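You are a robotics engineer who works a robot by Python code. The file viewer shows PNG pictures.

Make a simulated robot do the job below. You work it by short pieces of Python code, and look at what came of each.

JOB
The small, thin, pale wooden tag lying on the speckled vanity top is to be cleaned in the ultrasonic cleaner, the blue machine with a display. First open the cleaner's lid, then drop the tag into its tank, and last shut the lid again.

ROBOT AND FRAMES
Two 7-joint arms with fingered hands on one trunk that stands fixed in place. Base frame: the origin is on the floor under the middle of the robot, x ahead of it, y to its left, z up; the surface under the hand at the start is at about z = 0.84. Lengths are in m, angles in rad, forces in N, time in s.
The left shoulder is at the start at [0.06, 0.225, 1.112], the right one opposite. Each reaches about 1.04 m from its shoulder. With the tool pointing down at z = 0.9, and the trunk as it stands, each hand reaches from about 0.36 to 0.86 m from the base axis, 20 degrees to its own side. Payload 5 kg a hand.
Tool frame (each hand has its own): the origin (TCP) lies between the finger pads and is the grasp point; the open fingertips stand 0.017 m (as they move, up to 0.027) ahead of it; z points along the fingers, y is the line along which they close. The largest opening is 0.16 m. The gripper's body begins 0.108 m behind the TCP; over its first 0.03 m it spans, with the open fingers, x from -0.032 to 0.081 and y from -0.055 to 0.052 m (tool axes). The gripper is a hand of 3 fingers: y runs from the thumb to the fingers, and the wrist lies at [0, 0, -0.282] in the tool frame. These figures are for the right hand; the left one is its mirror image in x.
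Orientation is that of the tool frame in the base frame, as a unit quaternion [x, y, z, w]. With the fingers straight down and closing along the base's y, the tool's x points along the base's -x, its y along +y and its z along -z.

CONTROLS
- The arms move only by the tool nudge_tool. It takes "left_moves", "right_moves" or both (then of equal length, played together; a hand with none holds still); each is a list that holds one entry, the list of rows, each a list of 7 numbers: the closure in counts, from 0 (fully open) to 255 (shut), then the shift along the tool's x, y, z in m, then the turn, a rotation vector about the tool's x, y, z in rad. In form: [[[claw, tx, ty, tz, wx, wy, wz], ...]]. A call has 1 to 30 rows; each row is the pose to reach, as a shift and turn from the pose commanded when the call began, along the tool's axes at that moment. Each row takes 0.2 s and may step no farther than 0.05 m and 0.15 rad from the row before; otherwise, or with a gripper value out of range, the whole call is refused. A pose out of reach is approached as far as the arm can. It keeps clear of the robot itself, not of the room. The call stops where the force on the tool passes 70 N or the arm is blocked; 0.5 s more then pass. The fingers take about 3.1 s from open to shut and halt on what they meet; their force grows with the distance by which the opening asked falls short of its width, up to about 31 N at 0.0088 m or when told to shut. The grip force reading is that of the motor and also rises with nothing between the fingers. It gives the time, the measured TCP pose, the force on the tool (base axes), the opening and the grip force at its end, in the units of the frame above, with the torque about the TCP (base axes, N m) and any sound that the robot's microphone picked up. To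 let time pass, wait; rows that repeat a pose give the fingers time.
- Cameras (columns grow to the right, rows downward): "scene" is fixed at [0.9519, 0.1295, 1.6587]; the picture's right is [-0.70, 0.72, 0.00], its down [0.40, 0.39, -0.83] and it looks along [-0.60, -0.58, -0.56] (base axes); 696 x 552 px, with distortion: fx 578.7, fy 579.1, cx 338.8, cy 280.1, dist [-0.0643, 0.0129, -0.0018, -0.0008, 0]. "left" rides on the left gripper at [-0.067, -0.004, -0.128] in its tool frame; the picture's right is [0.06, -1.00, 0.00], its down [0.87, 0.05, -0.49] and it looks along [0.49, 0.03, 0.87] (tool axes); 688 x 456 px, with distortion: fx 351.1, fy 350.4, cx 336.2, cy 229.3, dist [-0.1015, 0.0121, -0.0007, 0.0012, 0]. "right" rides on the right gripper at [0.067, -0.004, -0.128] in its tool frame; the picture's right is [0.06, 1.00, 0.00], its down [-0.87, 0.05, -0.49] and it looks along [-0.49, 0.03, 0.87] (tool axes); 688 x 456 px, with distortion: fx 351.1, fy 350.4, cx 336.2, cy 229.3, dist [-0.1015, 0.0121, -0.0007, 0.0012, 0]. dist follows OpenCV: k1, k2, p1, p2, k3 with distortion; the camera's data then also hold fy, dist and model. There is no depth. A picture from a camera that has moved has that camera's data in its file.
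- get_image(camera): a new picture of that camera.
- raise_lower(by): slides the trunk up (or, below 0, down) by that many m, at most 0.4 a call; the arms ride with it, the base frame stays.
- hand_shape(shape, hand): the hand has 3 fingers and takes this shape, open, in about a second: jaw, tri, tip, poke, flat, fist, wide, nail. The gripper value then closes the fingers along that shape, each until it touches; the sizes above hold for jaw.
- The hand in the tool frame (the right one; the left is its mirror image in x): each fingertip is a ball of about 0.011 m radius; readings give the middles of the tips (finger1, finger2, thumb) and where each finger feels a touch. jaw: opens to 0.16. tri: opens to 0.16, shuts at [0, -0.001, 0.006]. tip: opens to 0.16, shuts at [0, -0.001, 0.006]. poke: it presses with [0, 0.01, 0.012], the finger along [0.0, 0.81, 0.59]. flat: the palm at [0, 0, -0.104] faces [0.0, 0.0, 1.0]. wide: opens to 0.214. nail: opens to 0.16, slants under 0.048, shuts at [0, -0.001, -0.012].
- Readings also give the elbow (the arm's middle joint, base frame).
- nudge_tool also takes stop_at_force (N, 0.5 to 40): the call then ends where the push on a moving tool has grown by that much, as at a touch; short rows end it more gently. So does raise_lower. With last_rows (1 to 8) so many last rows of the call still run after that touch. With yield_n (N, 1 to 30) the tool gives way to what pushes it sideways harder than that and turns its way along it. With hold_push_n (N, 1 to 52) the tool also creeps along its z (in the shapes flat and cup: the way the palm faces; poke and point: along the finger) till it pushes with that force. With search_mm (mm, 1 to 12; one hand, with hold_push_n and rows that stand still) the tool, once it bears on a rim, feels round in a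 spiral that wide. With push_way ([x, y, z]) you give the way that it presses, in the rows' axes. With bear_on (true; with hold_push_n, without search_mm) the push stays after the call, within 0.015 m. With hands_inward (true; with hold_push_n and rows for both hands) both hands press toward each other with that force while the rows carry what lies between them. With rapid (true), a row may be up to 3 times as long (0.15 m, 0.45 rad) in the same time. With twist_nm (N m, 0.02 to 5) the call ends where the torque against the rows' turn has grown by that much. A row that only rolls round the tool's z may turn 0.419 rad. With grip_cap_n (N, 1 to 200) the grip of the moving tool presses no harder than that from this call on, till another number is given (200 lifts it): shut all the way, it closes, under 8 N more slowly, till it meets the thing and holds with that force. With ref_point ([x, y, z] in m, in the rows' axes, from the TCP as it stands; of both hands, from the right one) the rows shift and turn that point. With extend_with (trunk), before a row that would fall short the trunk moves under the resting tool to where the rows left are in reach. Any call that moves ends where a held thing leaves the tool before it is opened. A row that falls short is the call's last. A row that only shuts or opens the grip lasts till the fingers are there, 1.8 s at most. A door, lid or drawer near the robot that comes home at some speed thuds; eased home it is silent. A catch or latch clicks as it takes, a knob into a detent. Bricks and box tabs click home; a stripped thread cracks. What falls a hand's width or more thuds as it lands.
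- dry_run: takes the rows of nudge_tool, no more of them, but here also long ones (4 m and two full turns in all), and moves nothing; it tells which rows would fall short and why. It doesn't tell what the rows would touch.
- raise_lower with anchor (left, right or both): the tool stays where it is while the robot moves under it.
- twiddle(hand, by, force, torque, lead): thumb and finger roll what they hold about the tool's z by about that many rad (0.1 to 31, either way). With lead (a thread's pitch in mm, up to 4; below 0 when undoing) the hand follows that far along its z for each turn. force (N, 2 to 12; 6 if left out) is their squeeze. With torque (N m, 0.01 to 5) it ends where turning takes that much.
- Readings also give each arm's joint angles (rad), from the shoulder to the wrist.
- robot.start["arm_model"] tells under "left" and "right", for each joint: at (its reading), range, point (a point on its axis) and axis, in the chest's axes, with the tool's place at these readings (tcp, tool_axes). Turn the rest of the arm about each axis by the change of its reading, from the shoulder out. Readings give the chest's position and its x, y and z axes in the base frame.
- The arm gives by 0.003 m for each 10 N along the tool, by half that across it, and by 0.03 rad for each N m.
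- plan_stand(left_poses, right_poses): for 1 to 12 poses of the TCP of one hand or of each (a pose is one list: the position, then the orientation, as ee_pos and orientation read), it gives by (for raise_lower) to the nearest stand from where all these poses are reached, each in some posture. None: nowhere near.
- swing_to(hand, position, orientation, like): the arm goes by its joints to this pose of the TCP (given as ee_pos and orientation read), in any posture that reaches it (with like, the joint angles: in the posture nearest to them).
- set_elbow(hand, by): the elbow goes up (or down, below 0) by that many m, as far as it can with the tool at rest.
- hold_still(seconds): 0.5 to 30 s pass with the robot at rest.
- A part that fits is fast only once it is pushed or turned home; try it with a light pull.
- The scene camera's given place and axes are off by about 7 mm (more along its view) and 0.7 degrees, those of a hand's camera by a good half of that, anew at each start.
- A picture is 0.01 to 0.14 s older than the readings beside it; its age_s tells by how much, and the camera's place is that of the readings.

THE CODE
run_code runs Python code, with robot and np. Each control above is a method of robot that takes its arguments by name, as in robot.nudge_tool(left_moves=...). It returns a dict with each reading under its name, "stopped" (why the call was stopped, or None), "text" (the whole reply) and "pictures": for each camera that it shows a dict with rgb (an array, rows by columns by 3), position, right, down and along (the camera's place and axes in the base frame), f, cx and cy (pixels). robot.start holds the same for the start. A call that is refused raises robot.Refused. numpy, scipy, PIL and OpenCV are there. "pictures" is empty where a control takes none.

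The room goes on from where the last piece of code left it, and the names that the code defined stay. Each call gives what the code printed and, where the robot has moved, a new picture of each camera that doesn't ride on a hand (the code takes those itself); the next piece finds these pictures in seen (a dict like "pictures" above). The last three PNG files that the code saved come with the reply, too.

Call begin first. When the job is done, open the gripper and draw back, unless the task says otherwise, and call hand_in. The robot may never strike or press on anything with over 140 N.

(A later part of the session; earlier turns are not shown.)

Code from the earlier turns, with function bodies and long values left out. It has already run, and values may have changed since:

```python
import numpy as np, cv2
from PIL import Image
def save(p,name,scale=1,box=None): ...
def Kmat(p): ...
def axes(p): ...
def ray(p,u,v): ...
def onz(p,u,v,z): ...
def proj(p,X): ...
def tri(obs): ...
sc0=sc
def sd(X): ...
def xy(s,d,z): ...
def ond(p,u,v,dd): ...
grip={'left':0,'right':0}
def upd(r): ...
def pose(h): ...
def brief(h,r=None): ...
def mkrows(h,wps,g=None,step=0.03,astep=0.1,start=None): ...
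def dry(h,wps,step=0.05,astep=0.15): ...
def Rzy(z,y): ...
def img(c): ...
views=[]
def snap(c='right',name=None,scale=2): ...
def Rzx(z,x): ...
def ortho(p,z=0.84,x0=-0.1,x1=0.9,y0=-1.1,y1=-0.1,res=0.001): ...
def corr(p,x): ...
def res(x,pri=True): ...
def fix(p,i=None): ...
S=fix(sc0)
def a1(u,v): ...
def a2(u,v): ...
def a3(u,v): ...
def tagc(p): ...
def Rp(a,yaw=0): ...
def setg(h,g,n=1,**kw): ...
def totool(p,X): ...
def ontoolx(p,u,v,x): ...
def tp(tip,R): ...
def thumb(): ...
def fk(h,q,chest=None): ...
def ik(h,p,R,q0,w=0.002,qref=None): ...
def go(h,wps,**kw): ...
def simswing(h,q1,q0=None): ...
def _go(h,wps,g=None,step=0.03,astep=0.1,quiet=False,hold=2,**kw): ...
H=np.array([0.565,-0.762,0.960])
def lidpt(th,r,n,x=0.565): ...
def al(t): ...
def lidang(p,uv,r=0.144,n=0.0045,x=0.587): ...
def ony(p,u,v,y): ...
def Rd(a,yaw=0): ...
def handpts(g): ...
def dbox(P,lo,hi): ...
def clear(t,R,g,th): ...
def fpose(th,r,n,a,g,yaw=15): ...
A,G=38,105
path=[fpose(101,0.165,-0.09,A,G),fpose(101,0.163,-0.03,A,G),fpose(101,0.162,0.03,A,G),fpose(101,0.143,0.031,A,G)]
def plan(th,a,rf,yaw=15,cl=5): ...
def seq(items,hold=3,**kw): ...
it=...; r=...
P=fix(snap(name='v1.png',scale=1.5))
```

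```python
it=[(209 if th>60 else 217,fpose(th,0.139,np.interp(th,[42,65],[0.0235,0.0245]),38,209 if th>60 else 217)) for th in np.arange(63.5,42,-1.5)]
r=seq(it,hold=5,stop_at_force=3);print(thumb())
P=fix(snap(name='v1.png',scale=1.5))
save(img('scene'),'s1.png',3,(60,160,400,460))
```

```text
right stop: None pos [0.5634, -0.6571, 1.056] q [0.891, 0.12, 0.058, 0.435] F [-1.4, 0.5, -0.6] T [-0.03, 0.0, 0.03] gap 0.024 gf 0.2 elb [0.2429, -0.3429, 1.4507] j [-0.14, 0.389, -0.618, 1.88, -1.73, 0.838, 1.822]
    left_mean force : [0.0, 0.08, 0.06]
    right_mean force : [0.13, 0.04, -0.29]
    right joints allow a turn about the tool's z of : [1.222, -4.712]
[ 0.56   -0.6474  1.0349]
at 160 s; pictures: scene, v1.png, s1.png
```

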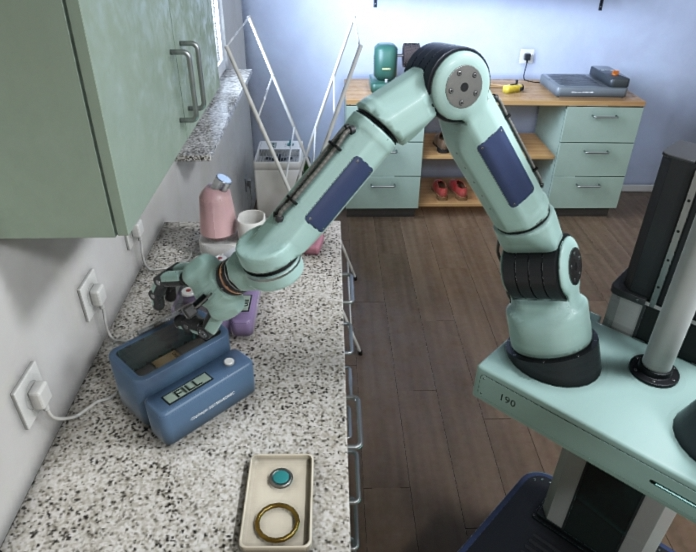

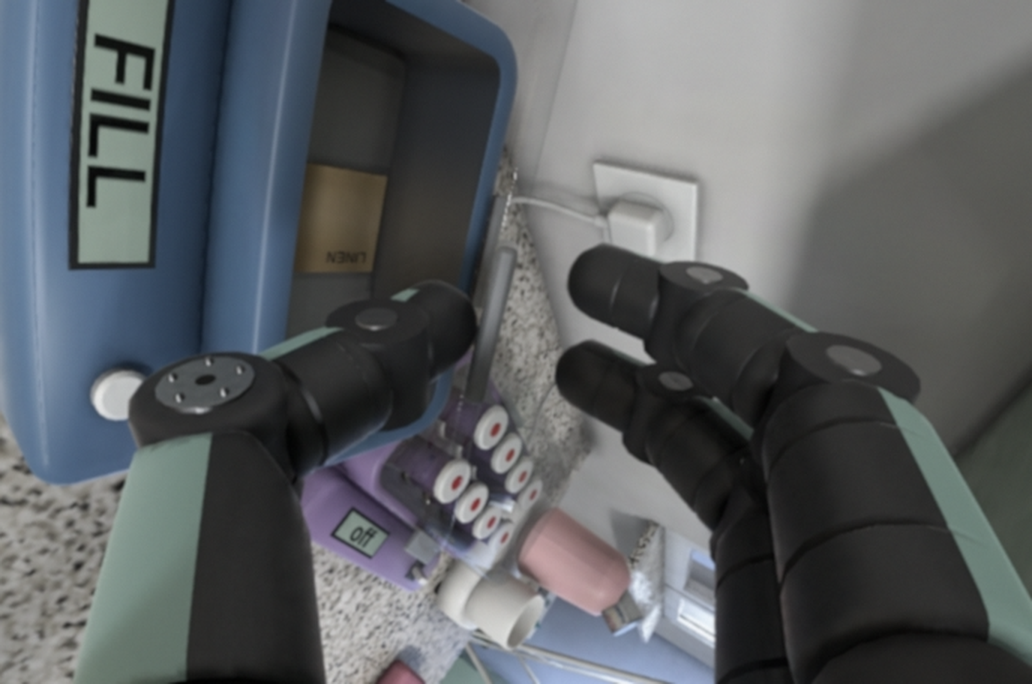

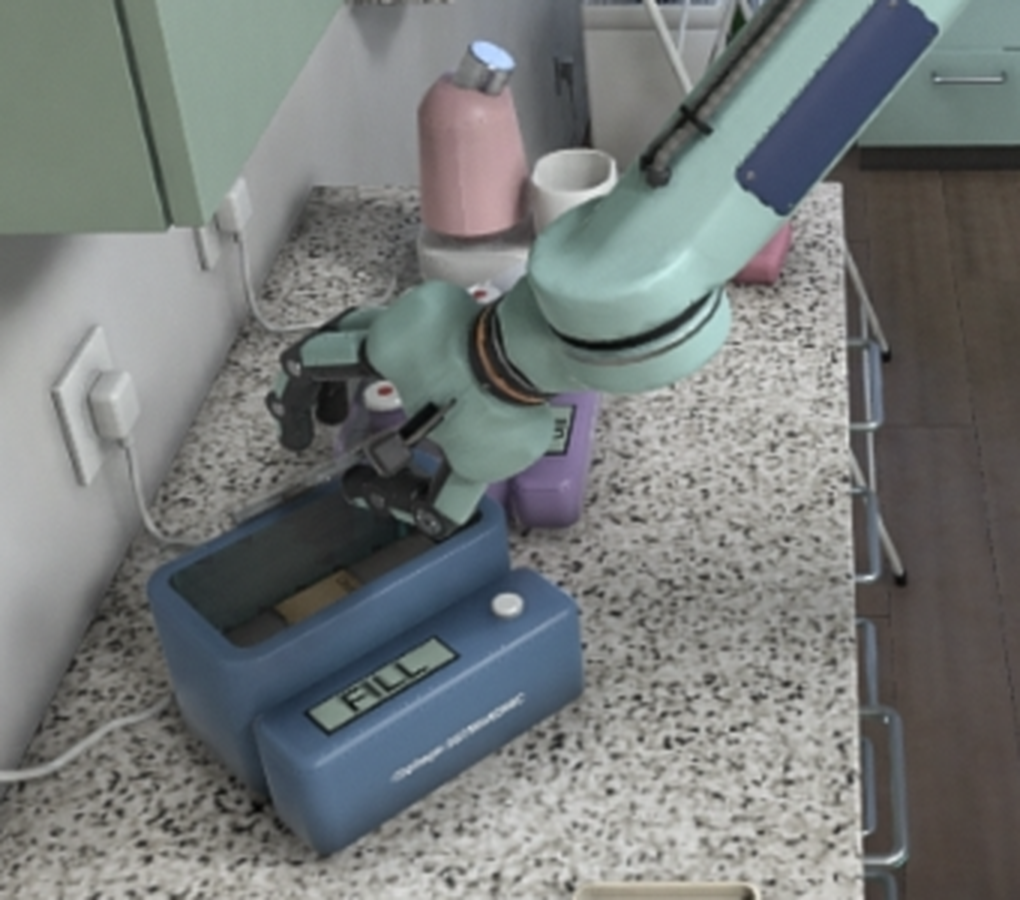

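```python
def thp(tip,a,yaw,g):
    R=Rp(a,yaw);return np.array(tip)-R.apply([0,-(0.08*(1-g/255)+0.0116),0.0054]),R
it=[]
for i,th in enumerate(np.arange(35,9,-1.5)):
    g=[217,210,203,196,190][min(i,4)]
    it.append((g,thp(lidpt(th,0.1365,-0.0065,np.interp(th,[10,35],[0.565,0.561])),np.interp(th,[10,35],[32,38]),np.interp(th,[10,35],[10,15]),g)))
r=seq(it,hold=2,stop_at_force=3);print(thumb())
if not r['stopped']:
    it=[(190,thp(lidpt(th,np.interp(th,[4,9],[0.1385,0.137]),-0.0065),32,10,190)) for th in list(np.arange(9,3,-1))+list(np.arange(3,-3.1,-0.5))]
    r=seq(it,hold=3,stop_at_force=3);print(thumb())
P=fix(snap(name='v1.png',scale=1.5))
```

```text
right stop: None pos [0.5675, -0.6383, 1.0066] q [0.872, 0.077, 0.043, 0.481] F [0.0, -0.1, -0.5] T [-0.03, -0.01, 0.03] gap 0.041 gf 0.0 elb [0.3038, -0.3188, 1.4217] j [-0.166, 0.565, -0.63, 1.913, -1.883, 0.951, 2.124]
    left_mean force : [-0.19, -0.04, -0.11]
    right_mean force : [-0.26, 0.33, -0.31]
    right_touch : [None, None, [-0.0003, -0.0231, -0.0024]]
    right joints allow a turn about the tool's z of : [0.873, -5.061]
[ 0.5657 -0.625   0.9761]
right stop: None pos [0.5674, -0.6362, 0.9768] q [0.873, 0.077, 0.043, 0.48] F [-0.2, 0.0, 0.3] T [-0.01, -0.03, -0.01] gap 0.0404 gf 0.0 elb [0.321, -0.3178, 1.4038] j [-0.136, 0.623, -0.616, 1.922, -1.927, 0.937, 2.222]
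    left_mean force : [-0.18, 0.14, 0.05]
    right_mean force : [-0.21, -0.02, -0.12]
    right joints allow a turn about the tool's z of : [0.873, -5.236]
    heard : thud
[ 0.5653 -0.6237  0.9473]
at 169 s; pictures: scene, v1.png
```

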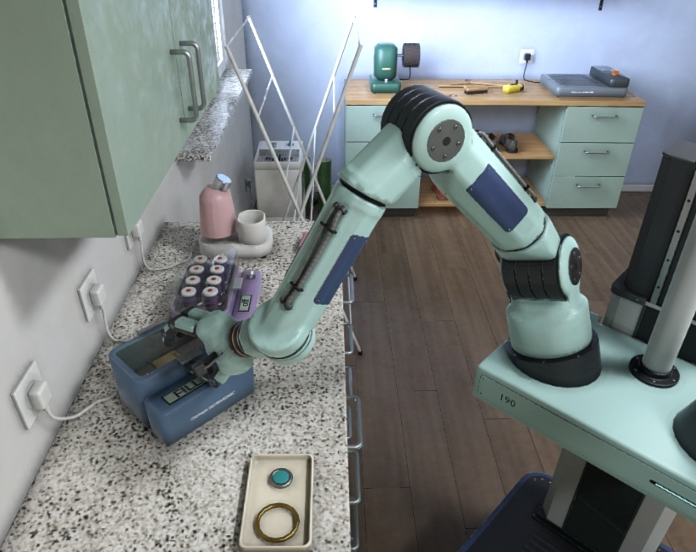

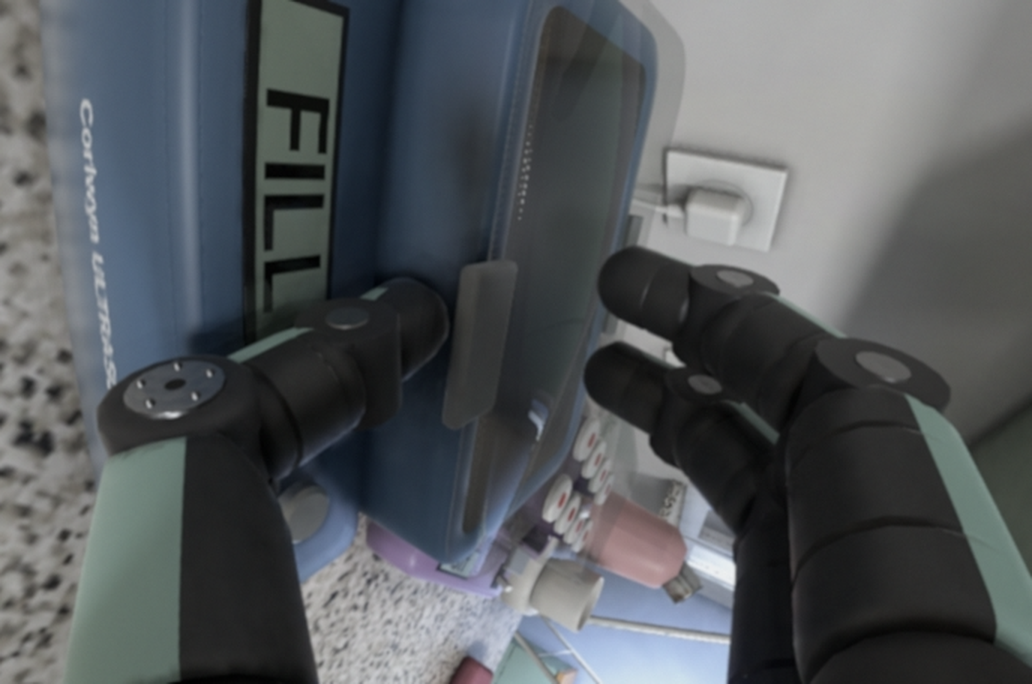

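```python
r=go('right',[tp([0.565,-0.599,0.947],Rp(32,10))],step=0.006,stop_at_force=3)
Pn=fix(snap(name='v1.png',scale=1.5))
old=min([v for v in views[:-1] if v['cam']=='right'][:14],key=lambda v:np.linalg.norm(v['tcp'][0]-Pn['tcp'][0]))
print(old['tcp'][0],Pn['tcp'][0])
def mark(p):
    im=cv2.resize(p['rgb'],None,fx=4,fy=4,interpolation=cv2.INTER_CUBIC)
    for u,v in proj(p,[[0.543,-0.6182,0.9694],[0.587,-0.6182,0.9694],[0.543,-0.6365,0.9694],[0.587,-0.6365,0.9694]]): cv2.circle(im,(int(u*4+2),int(v*4+2)),3,(255,0,0),-1)
    return im[500:1400,1150:1750]
Image.fromarray(np.hstack([mark(fix(old)),mark(Pn)])).save('v2.png')
```

```text
right stop: None pos [0.5677, -0.6103, 0.977] q [0.87, 0.075, 0.041, 0.486] F [0.0, 0.0, -1.3] T [0.0, 0.02, -0.01] gap 0.0404 gf 0.0 elb [0.3235, -0.3062, 1.4082] j [-0.183, 0.632, -0.609, 1.948, -1.918, 0.995, 2.231]
    left_mean force : [-0.49, 0.13, -0.15]
    right_mean force : [-0.5, 0.24, -0.07]
    right joints allow a turn about the tool's z of : [0.873, -5.236]
[ 0.5699 -0.6118  0.9764] [ 0.5677 -0.6103  0.977 ]
at 171 s; pictures: scene, v1.png, v2.png
```

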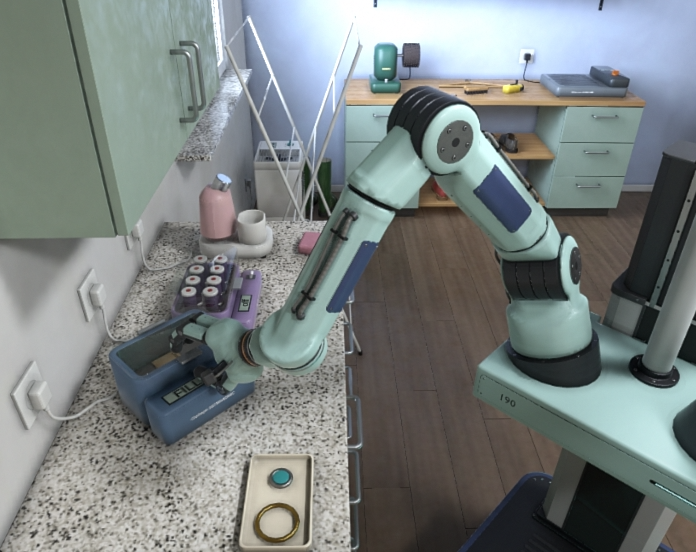

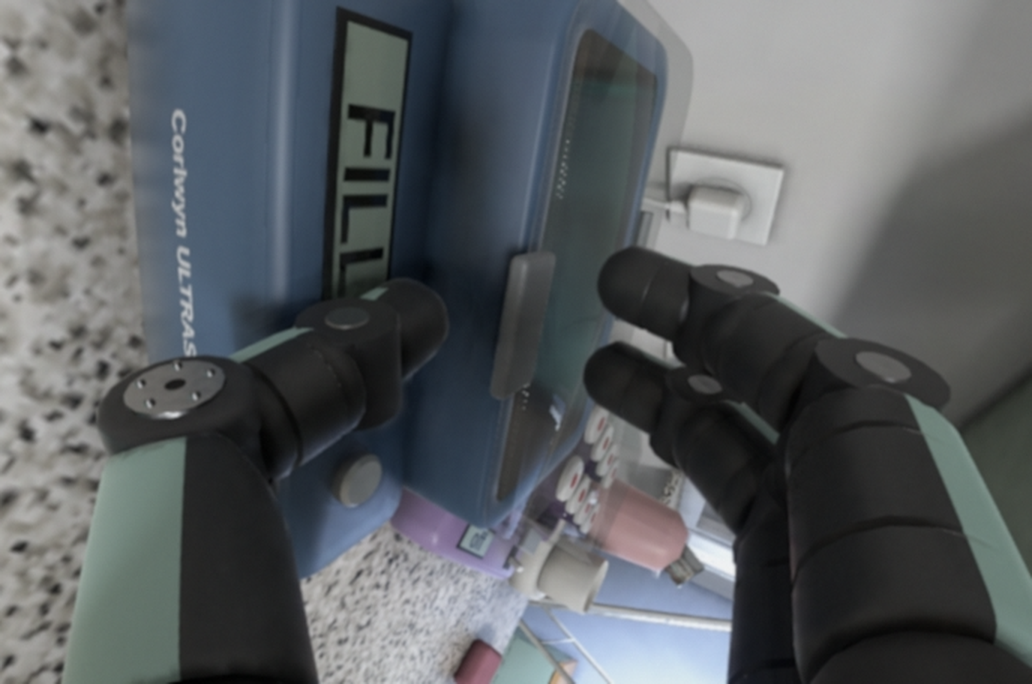

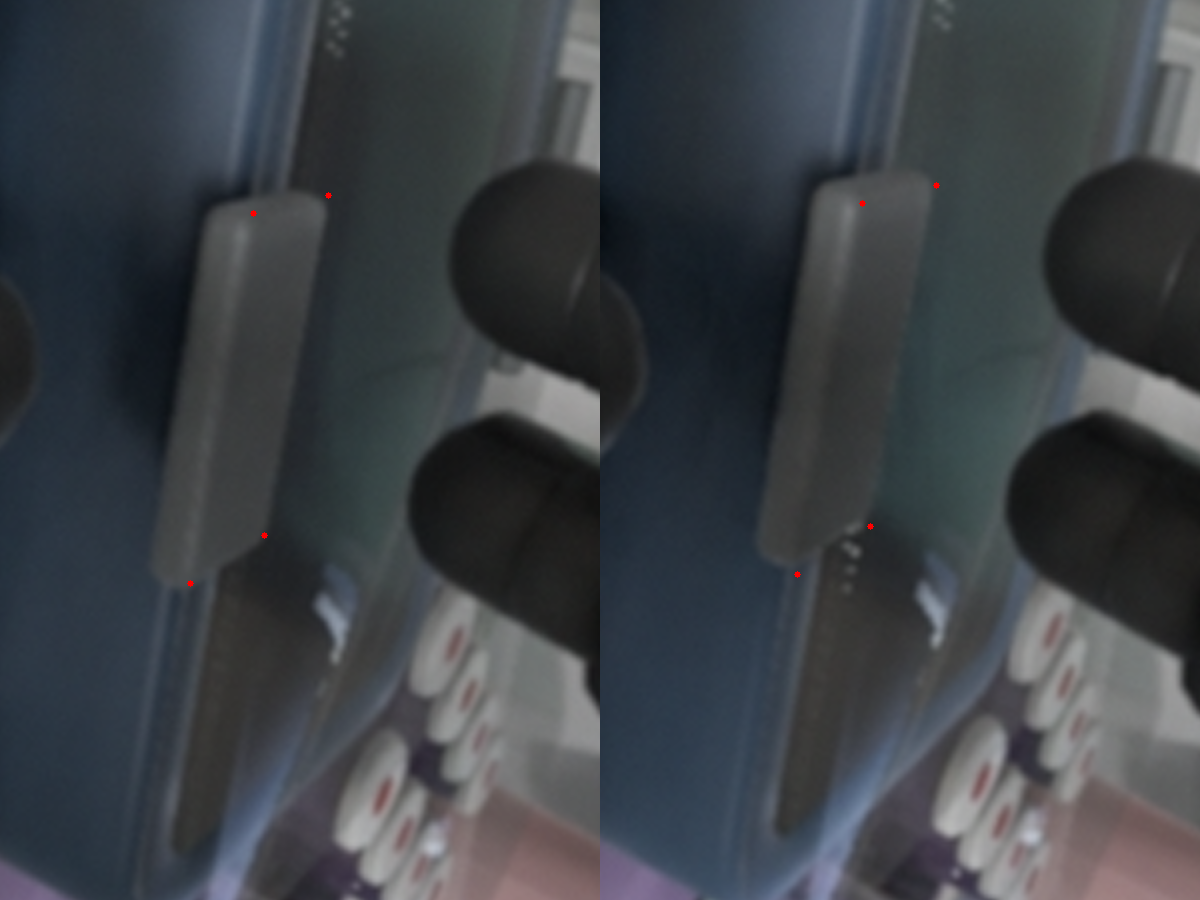

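```python
go('right',[tp([0.565,-0.545,0.955],Rp(32,10)),tp([0.55,-0.50,1.0],Rp(35,10))],step=0.015)
go('right',[([0.46,-0.42,1.16],Rp(55,15))],step=0.025)
r=setg('right',0,3,grip_cap_n=200);brief('right',r)
upd(robot.hold_still(seconds=2))
p=img('scene');box=(90,160,350,552)
a=Image.fromarray(sc0['rgb']).crop(box).resize((650,980),Image.LANCZOS);b=Image.fromarray(p['rgb']).crop(box).resize((650,980),Image.LANCZOS)
Image.fromarray(np.hstack([a,b])).save('s1.png')
save(p,'s2.png',6,(100,295,265,450))
```

```text
right stop: None pos [0.5521, -0.5138, 1.0276] q [0.885, 0.075, 0.04, 0.458] F [-0.9, 0.8, 0.3] T [-0.03, 0.0, -0.02] gap 0.0404 gf 0.0 elb [0.2659, -0.2802, 1.4526] j [-0.398, 0.492, -0.583, 2.04, -1.754, 1.159, 2.047]
    left_mean force : [0.36, 0.46, -0.15]
    right_mean force : [0.07, 0.34, 0.35]
    right joints allow a turn about the tool's z of : [0.873, -5.061]
right stop: None pos [0.4601, -0.4202, 1.1616] q [0.944, 0.129, 0.041, 0.301] F [0.6, -0.7, 0.4] T [0.02, 0.03, -0.01] gap 0.0404 gf 0.1 elb [0.0899, -0.362, 1.4887] j [-0.635, -0.03, -0.456, 2.07, -1.482, 1.55, 1.396]
    left_mean force : [-0.3, -0.2, -0.25]
    right_mean force : [-0.57, -0.28, 0.49]
    right joints allow a turn about the tool's z of : [1.571, -4.363]
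right stop: None pos [0.46, -0.4204, 1.1616] q [0.944, 0.128, 0.041, 0.301] F [0.2, -0.3, -0.3] T [-0.02, 0.0, -0.03] gap 0.1597 gf 0.1 elb [0.0899, -0.362, 1.4887] j [-0.634, -0.028, -0.457, 2.07, -1.482, 1.55, 1.398]
    left_mean force : [-0.02, 0.24, 0.0]
    right_mean force : [-0.09, 0.06, -0.05]
    right joints allow a turn about the tool's z of : [1.571, -4.363]
at 180 s; pictures: scene, s1.png, s2.png
```

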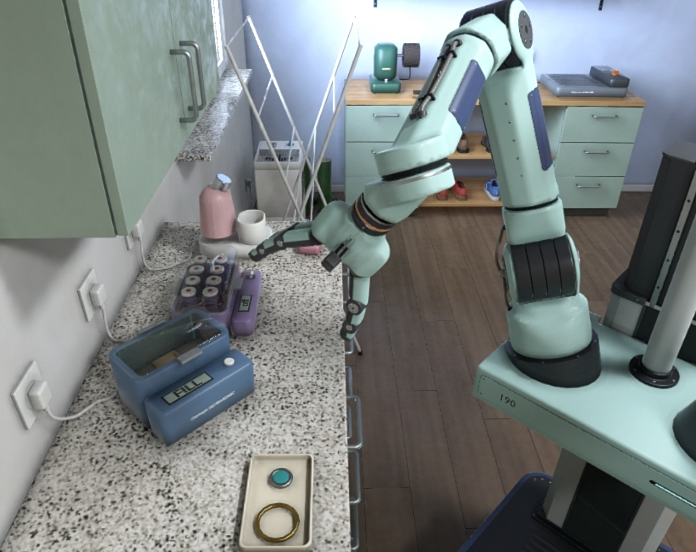

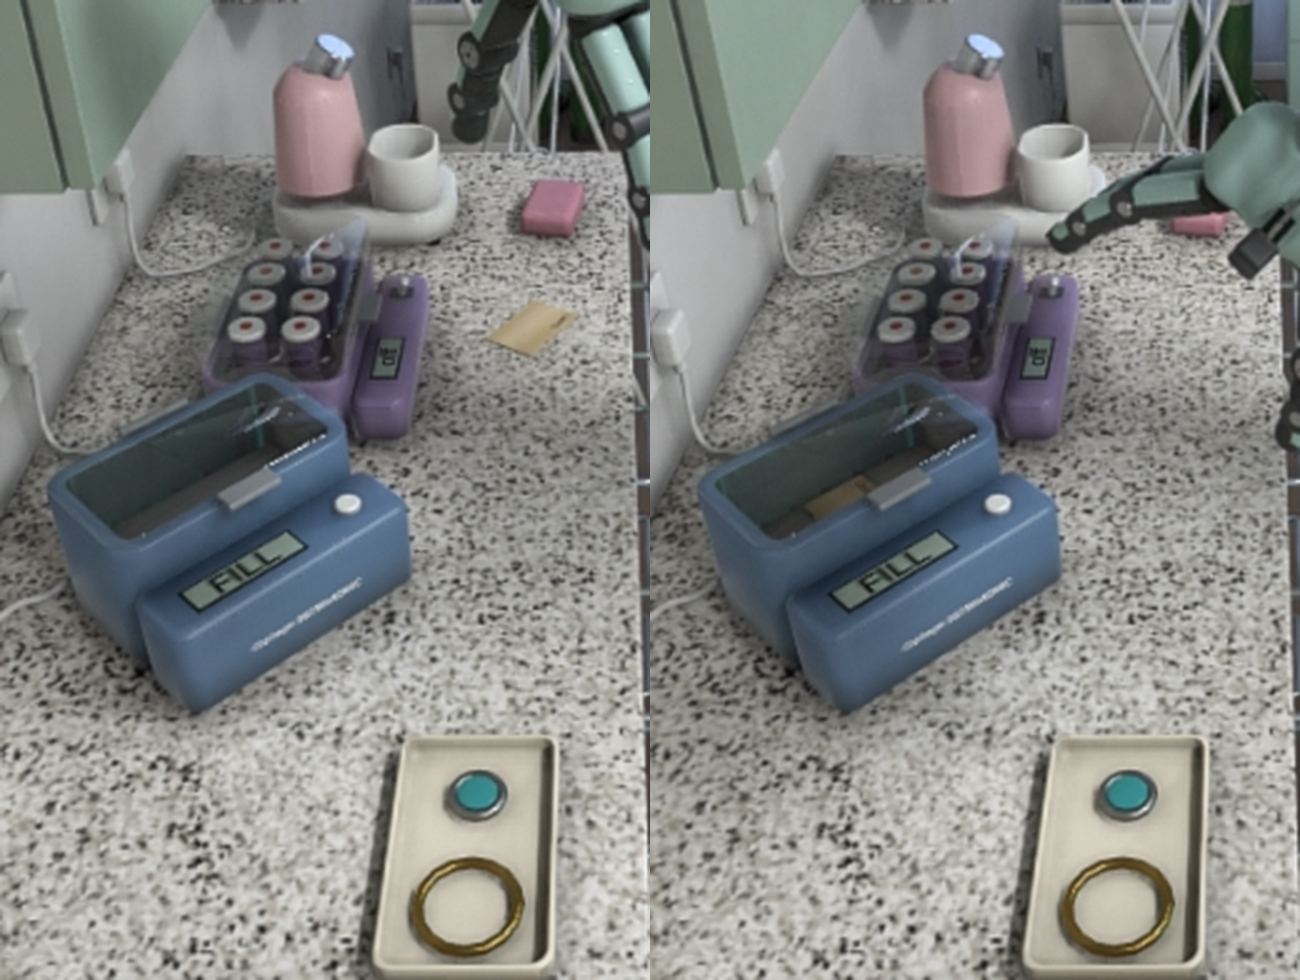

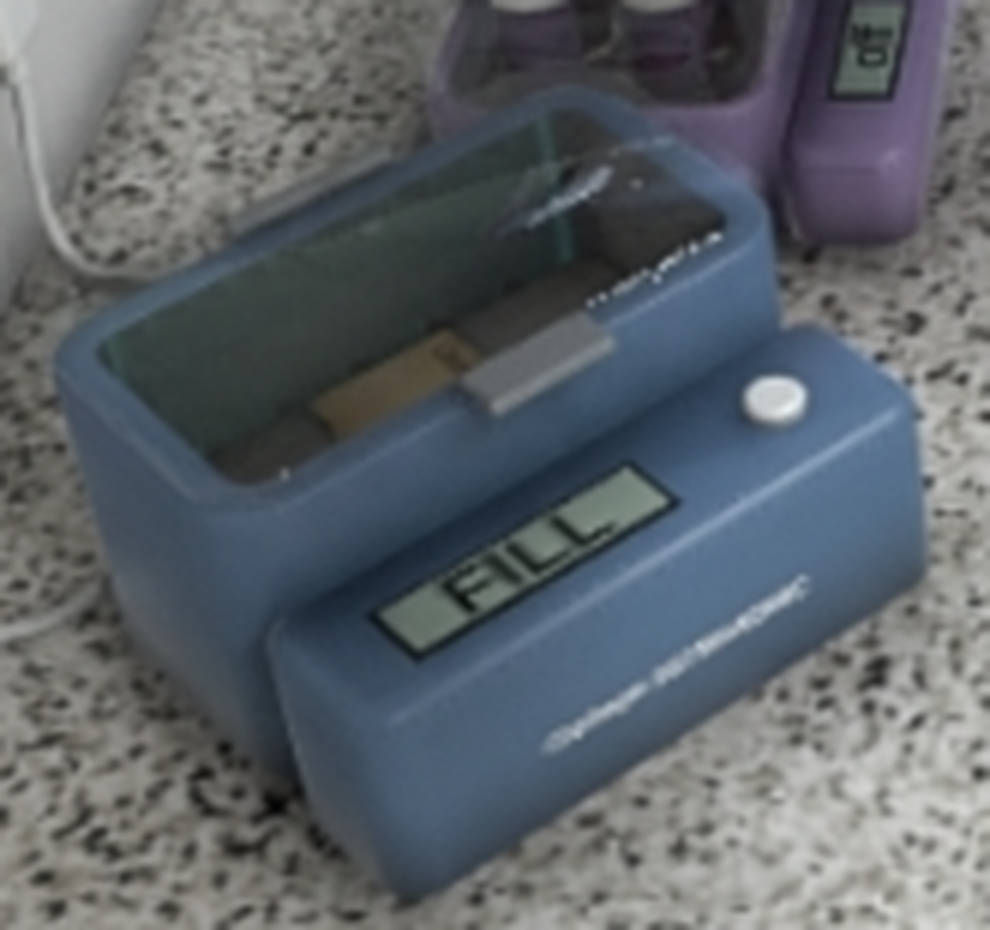

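Request:
hand_in()

```text
Handed in.
```

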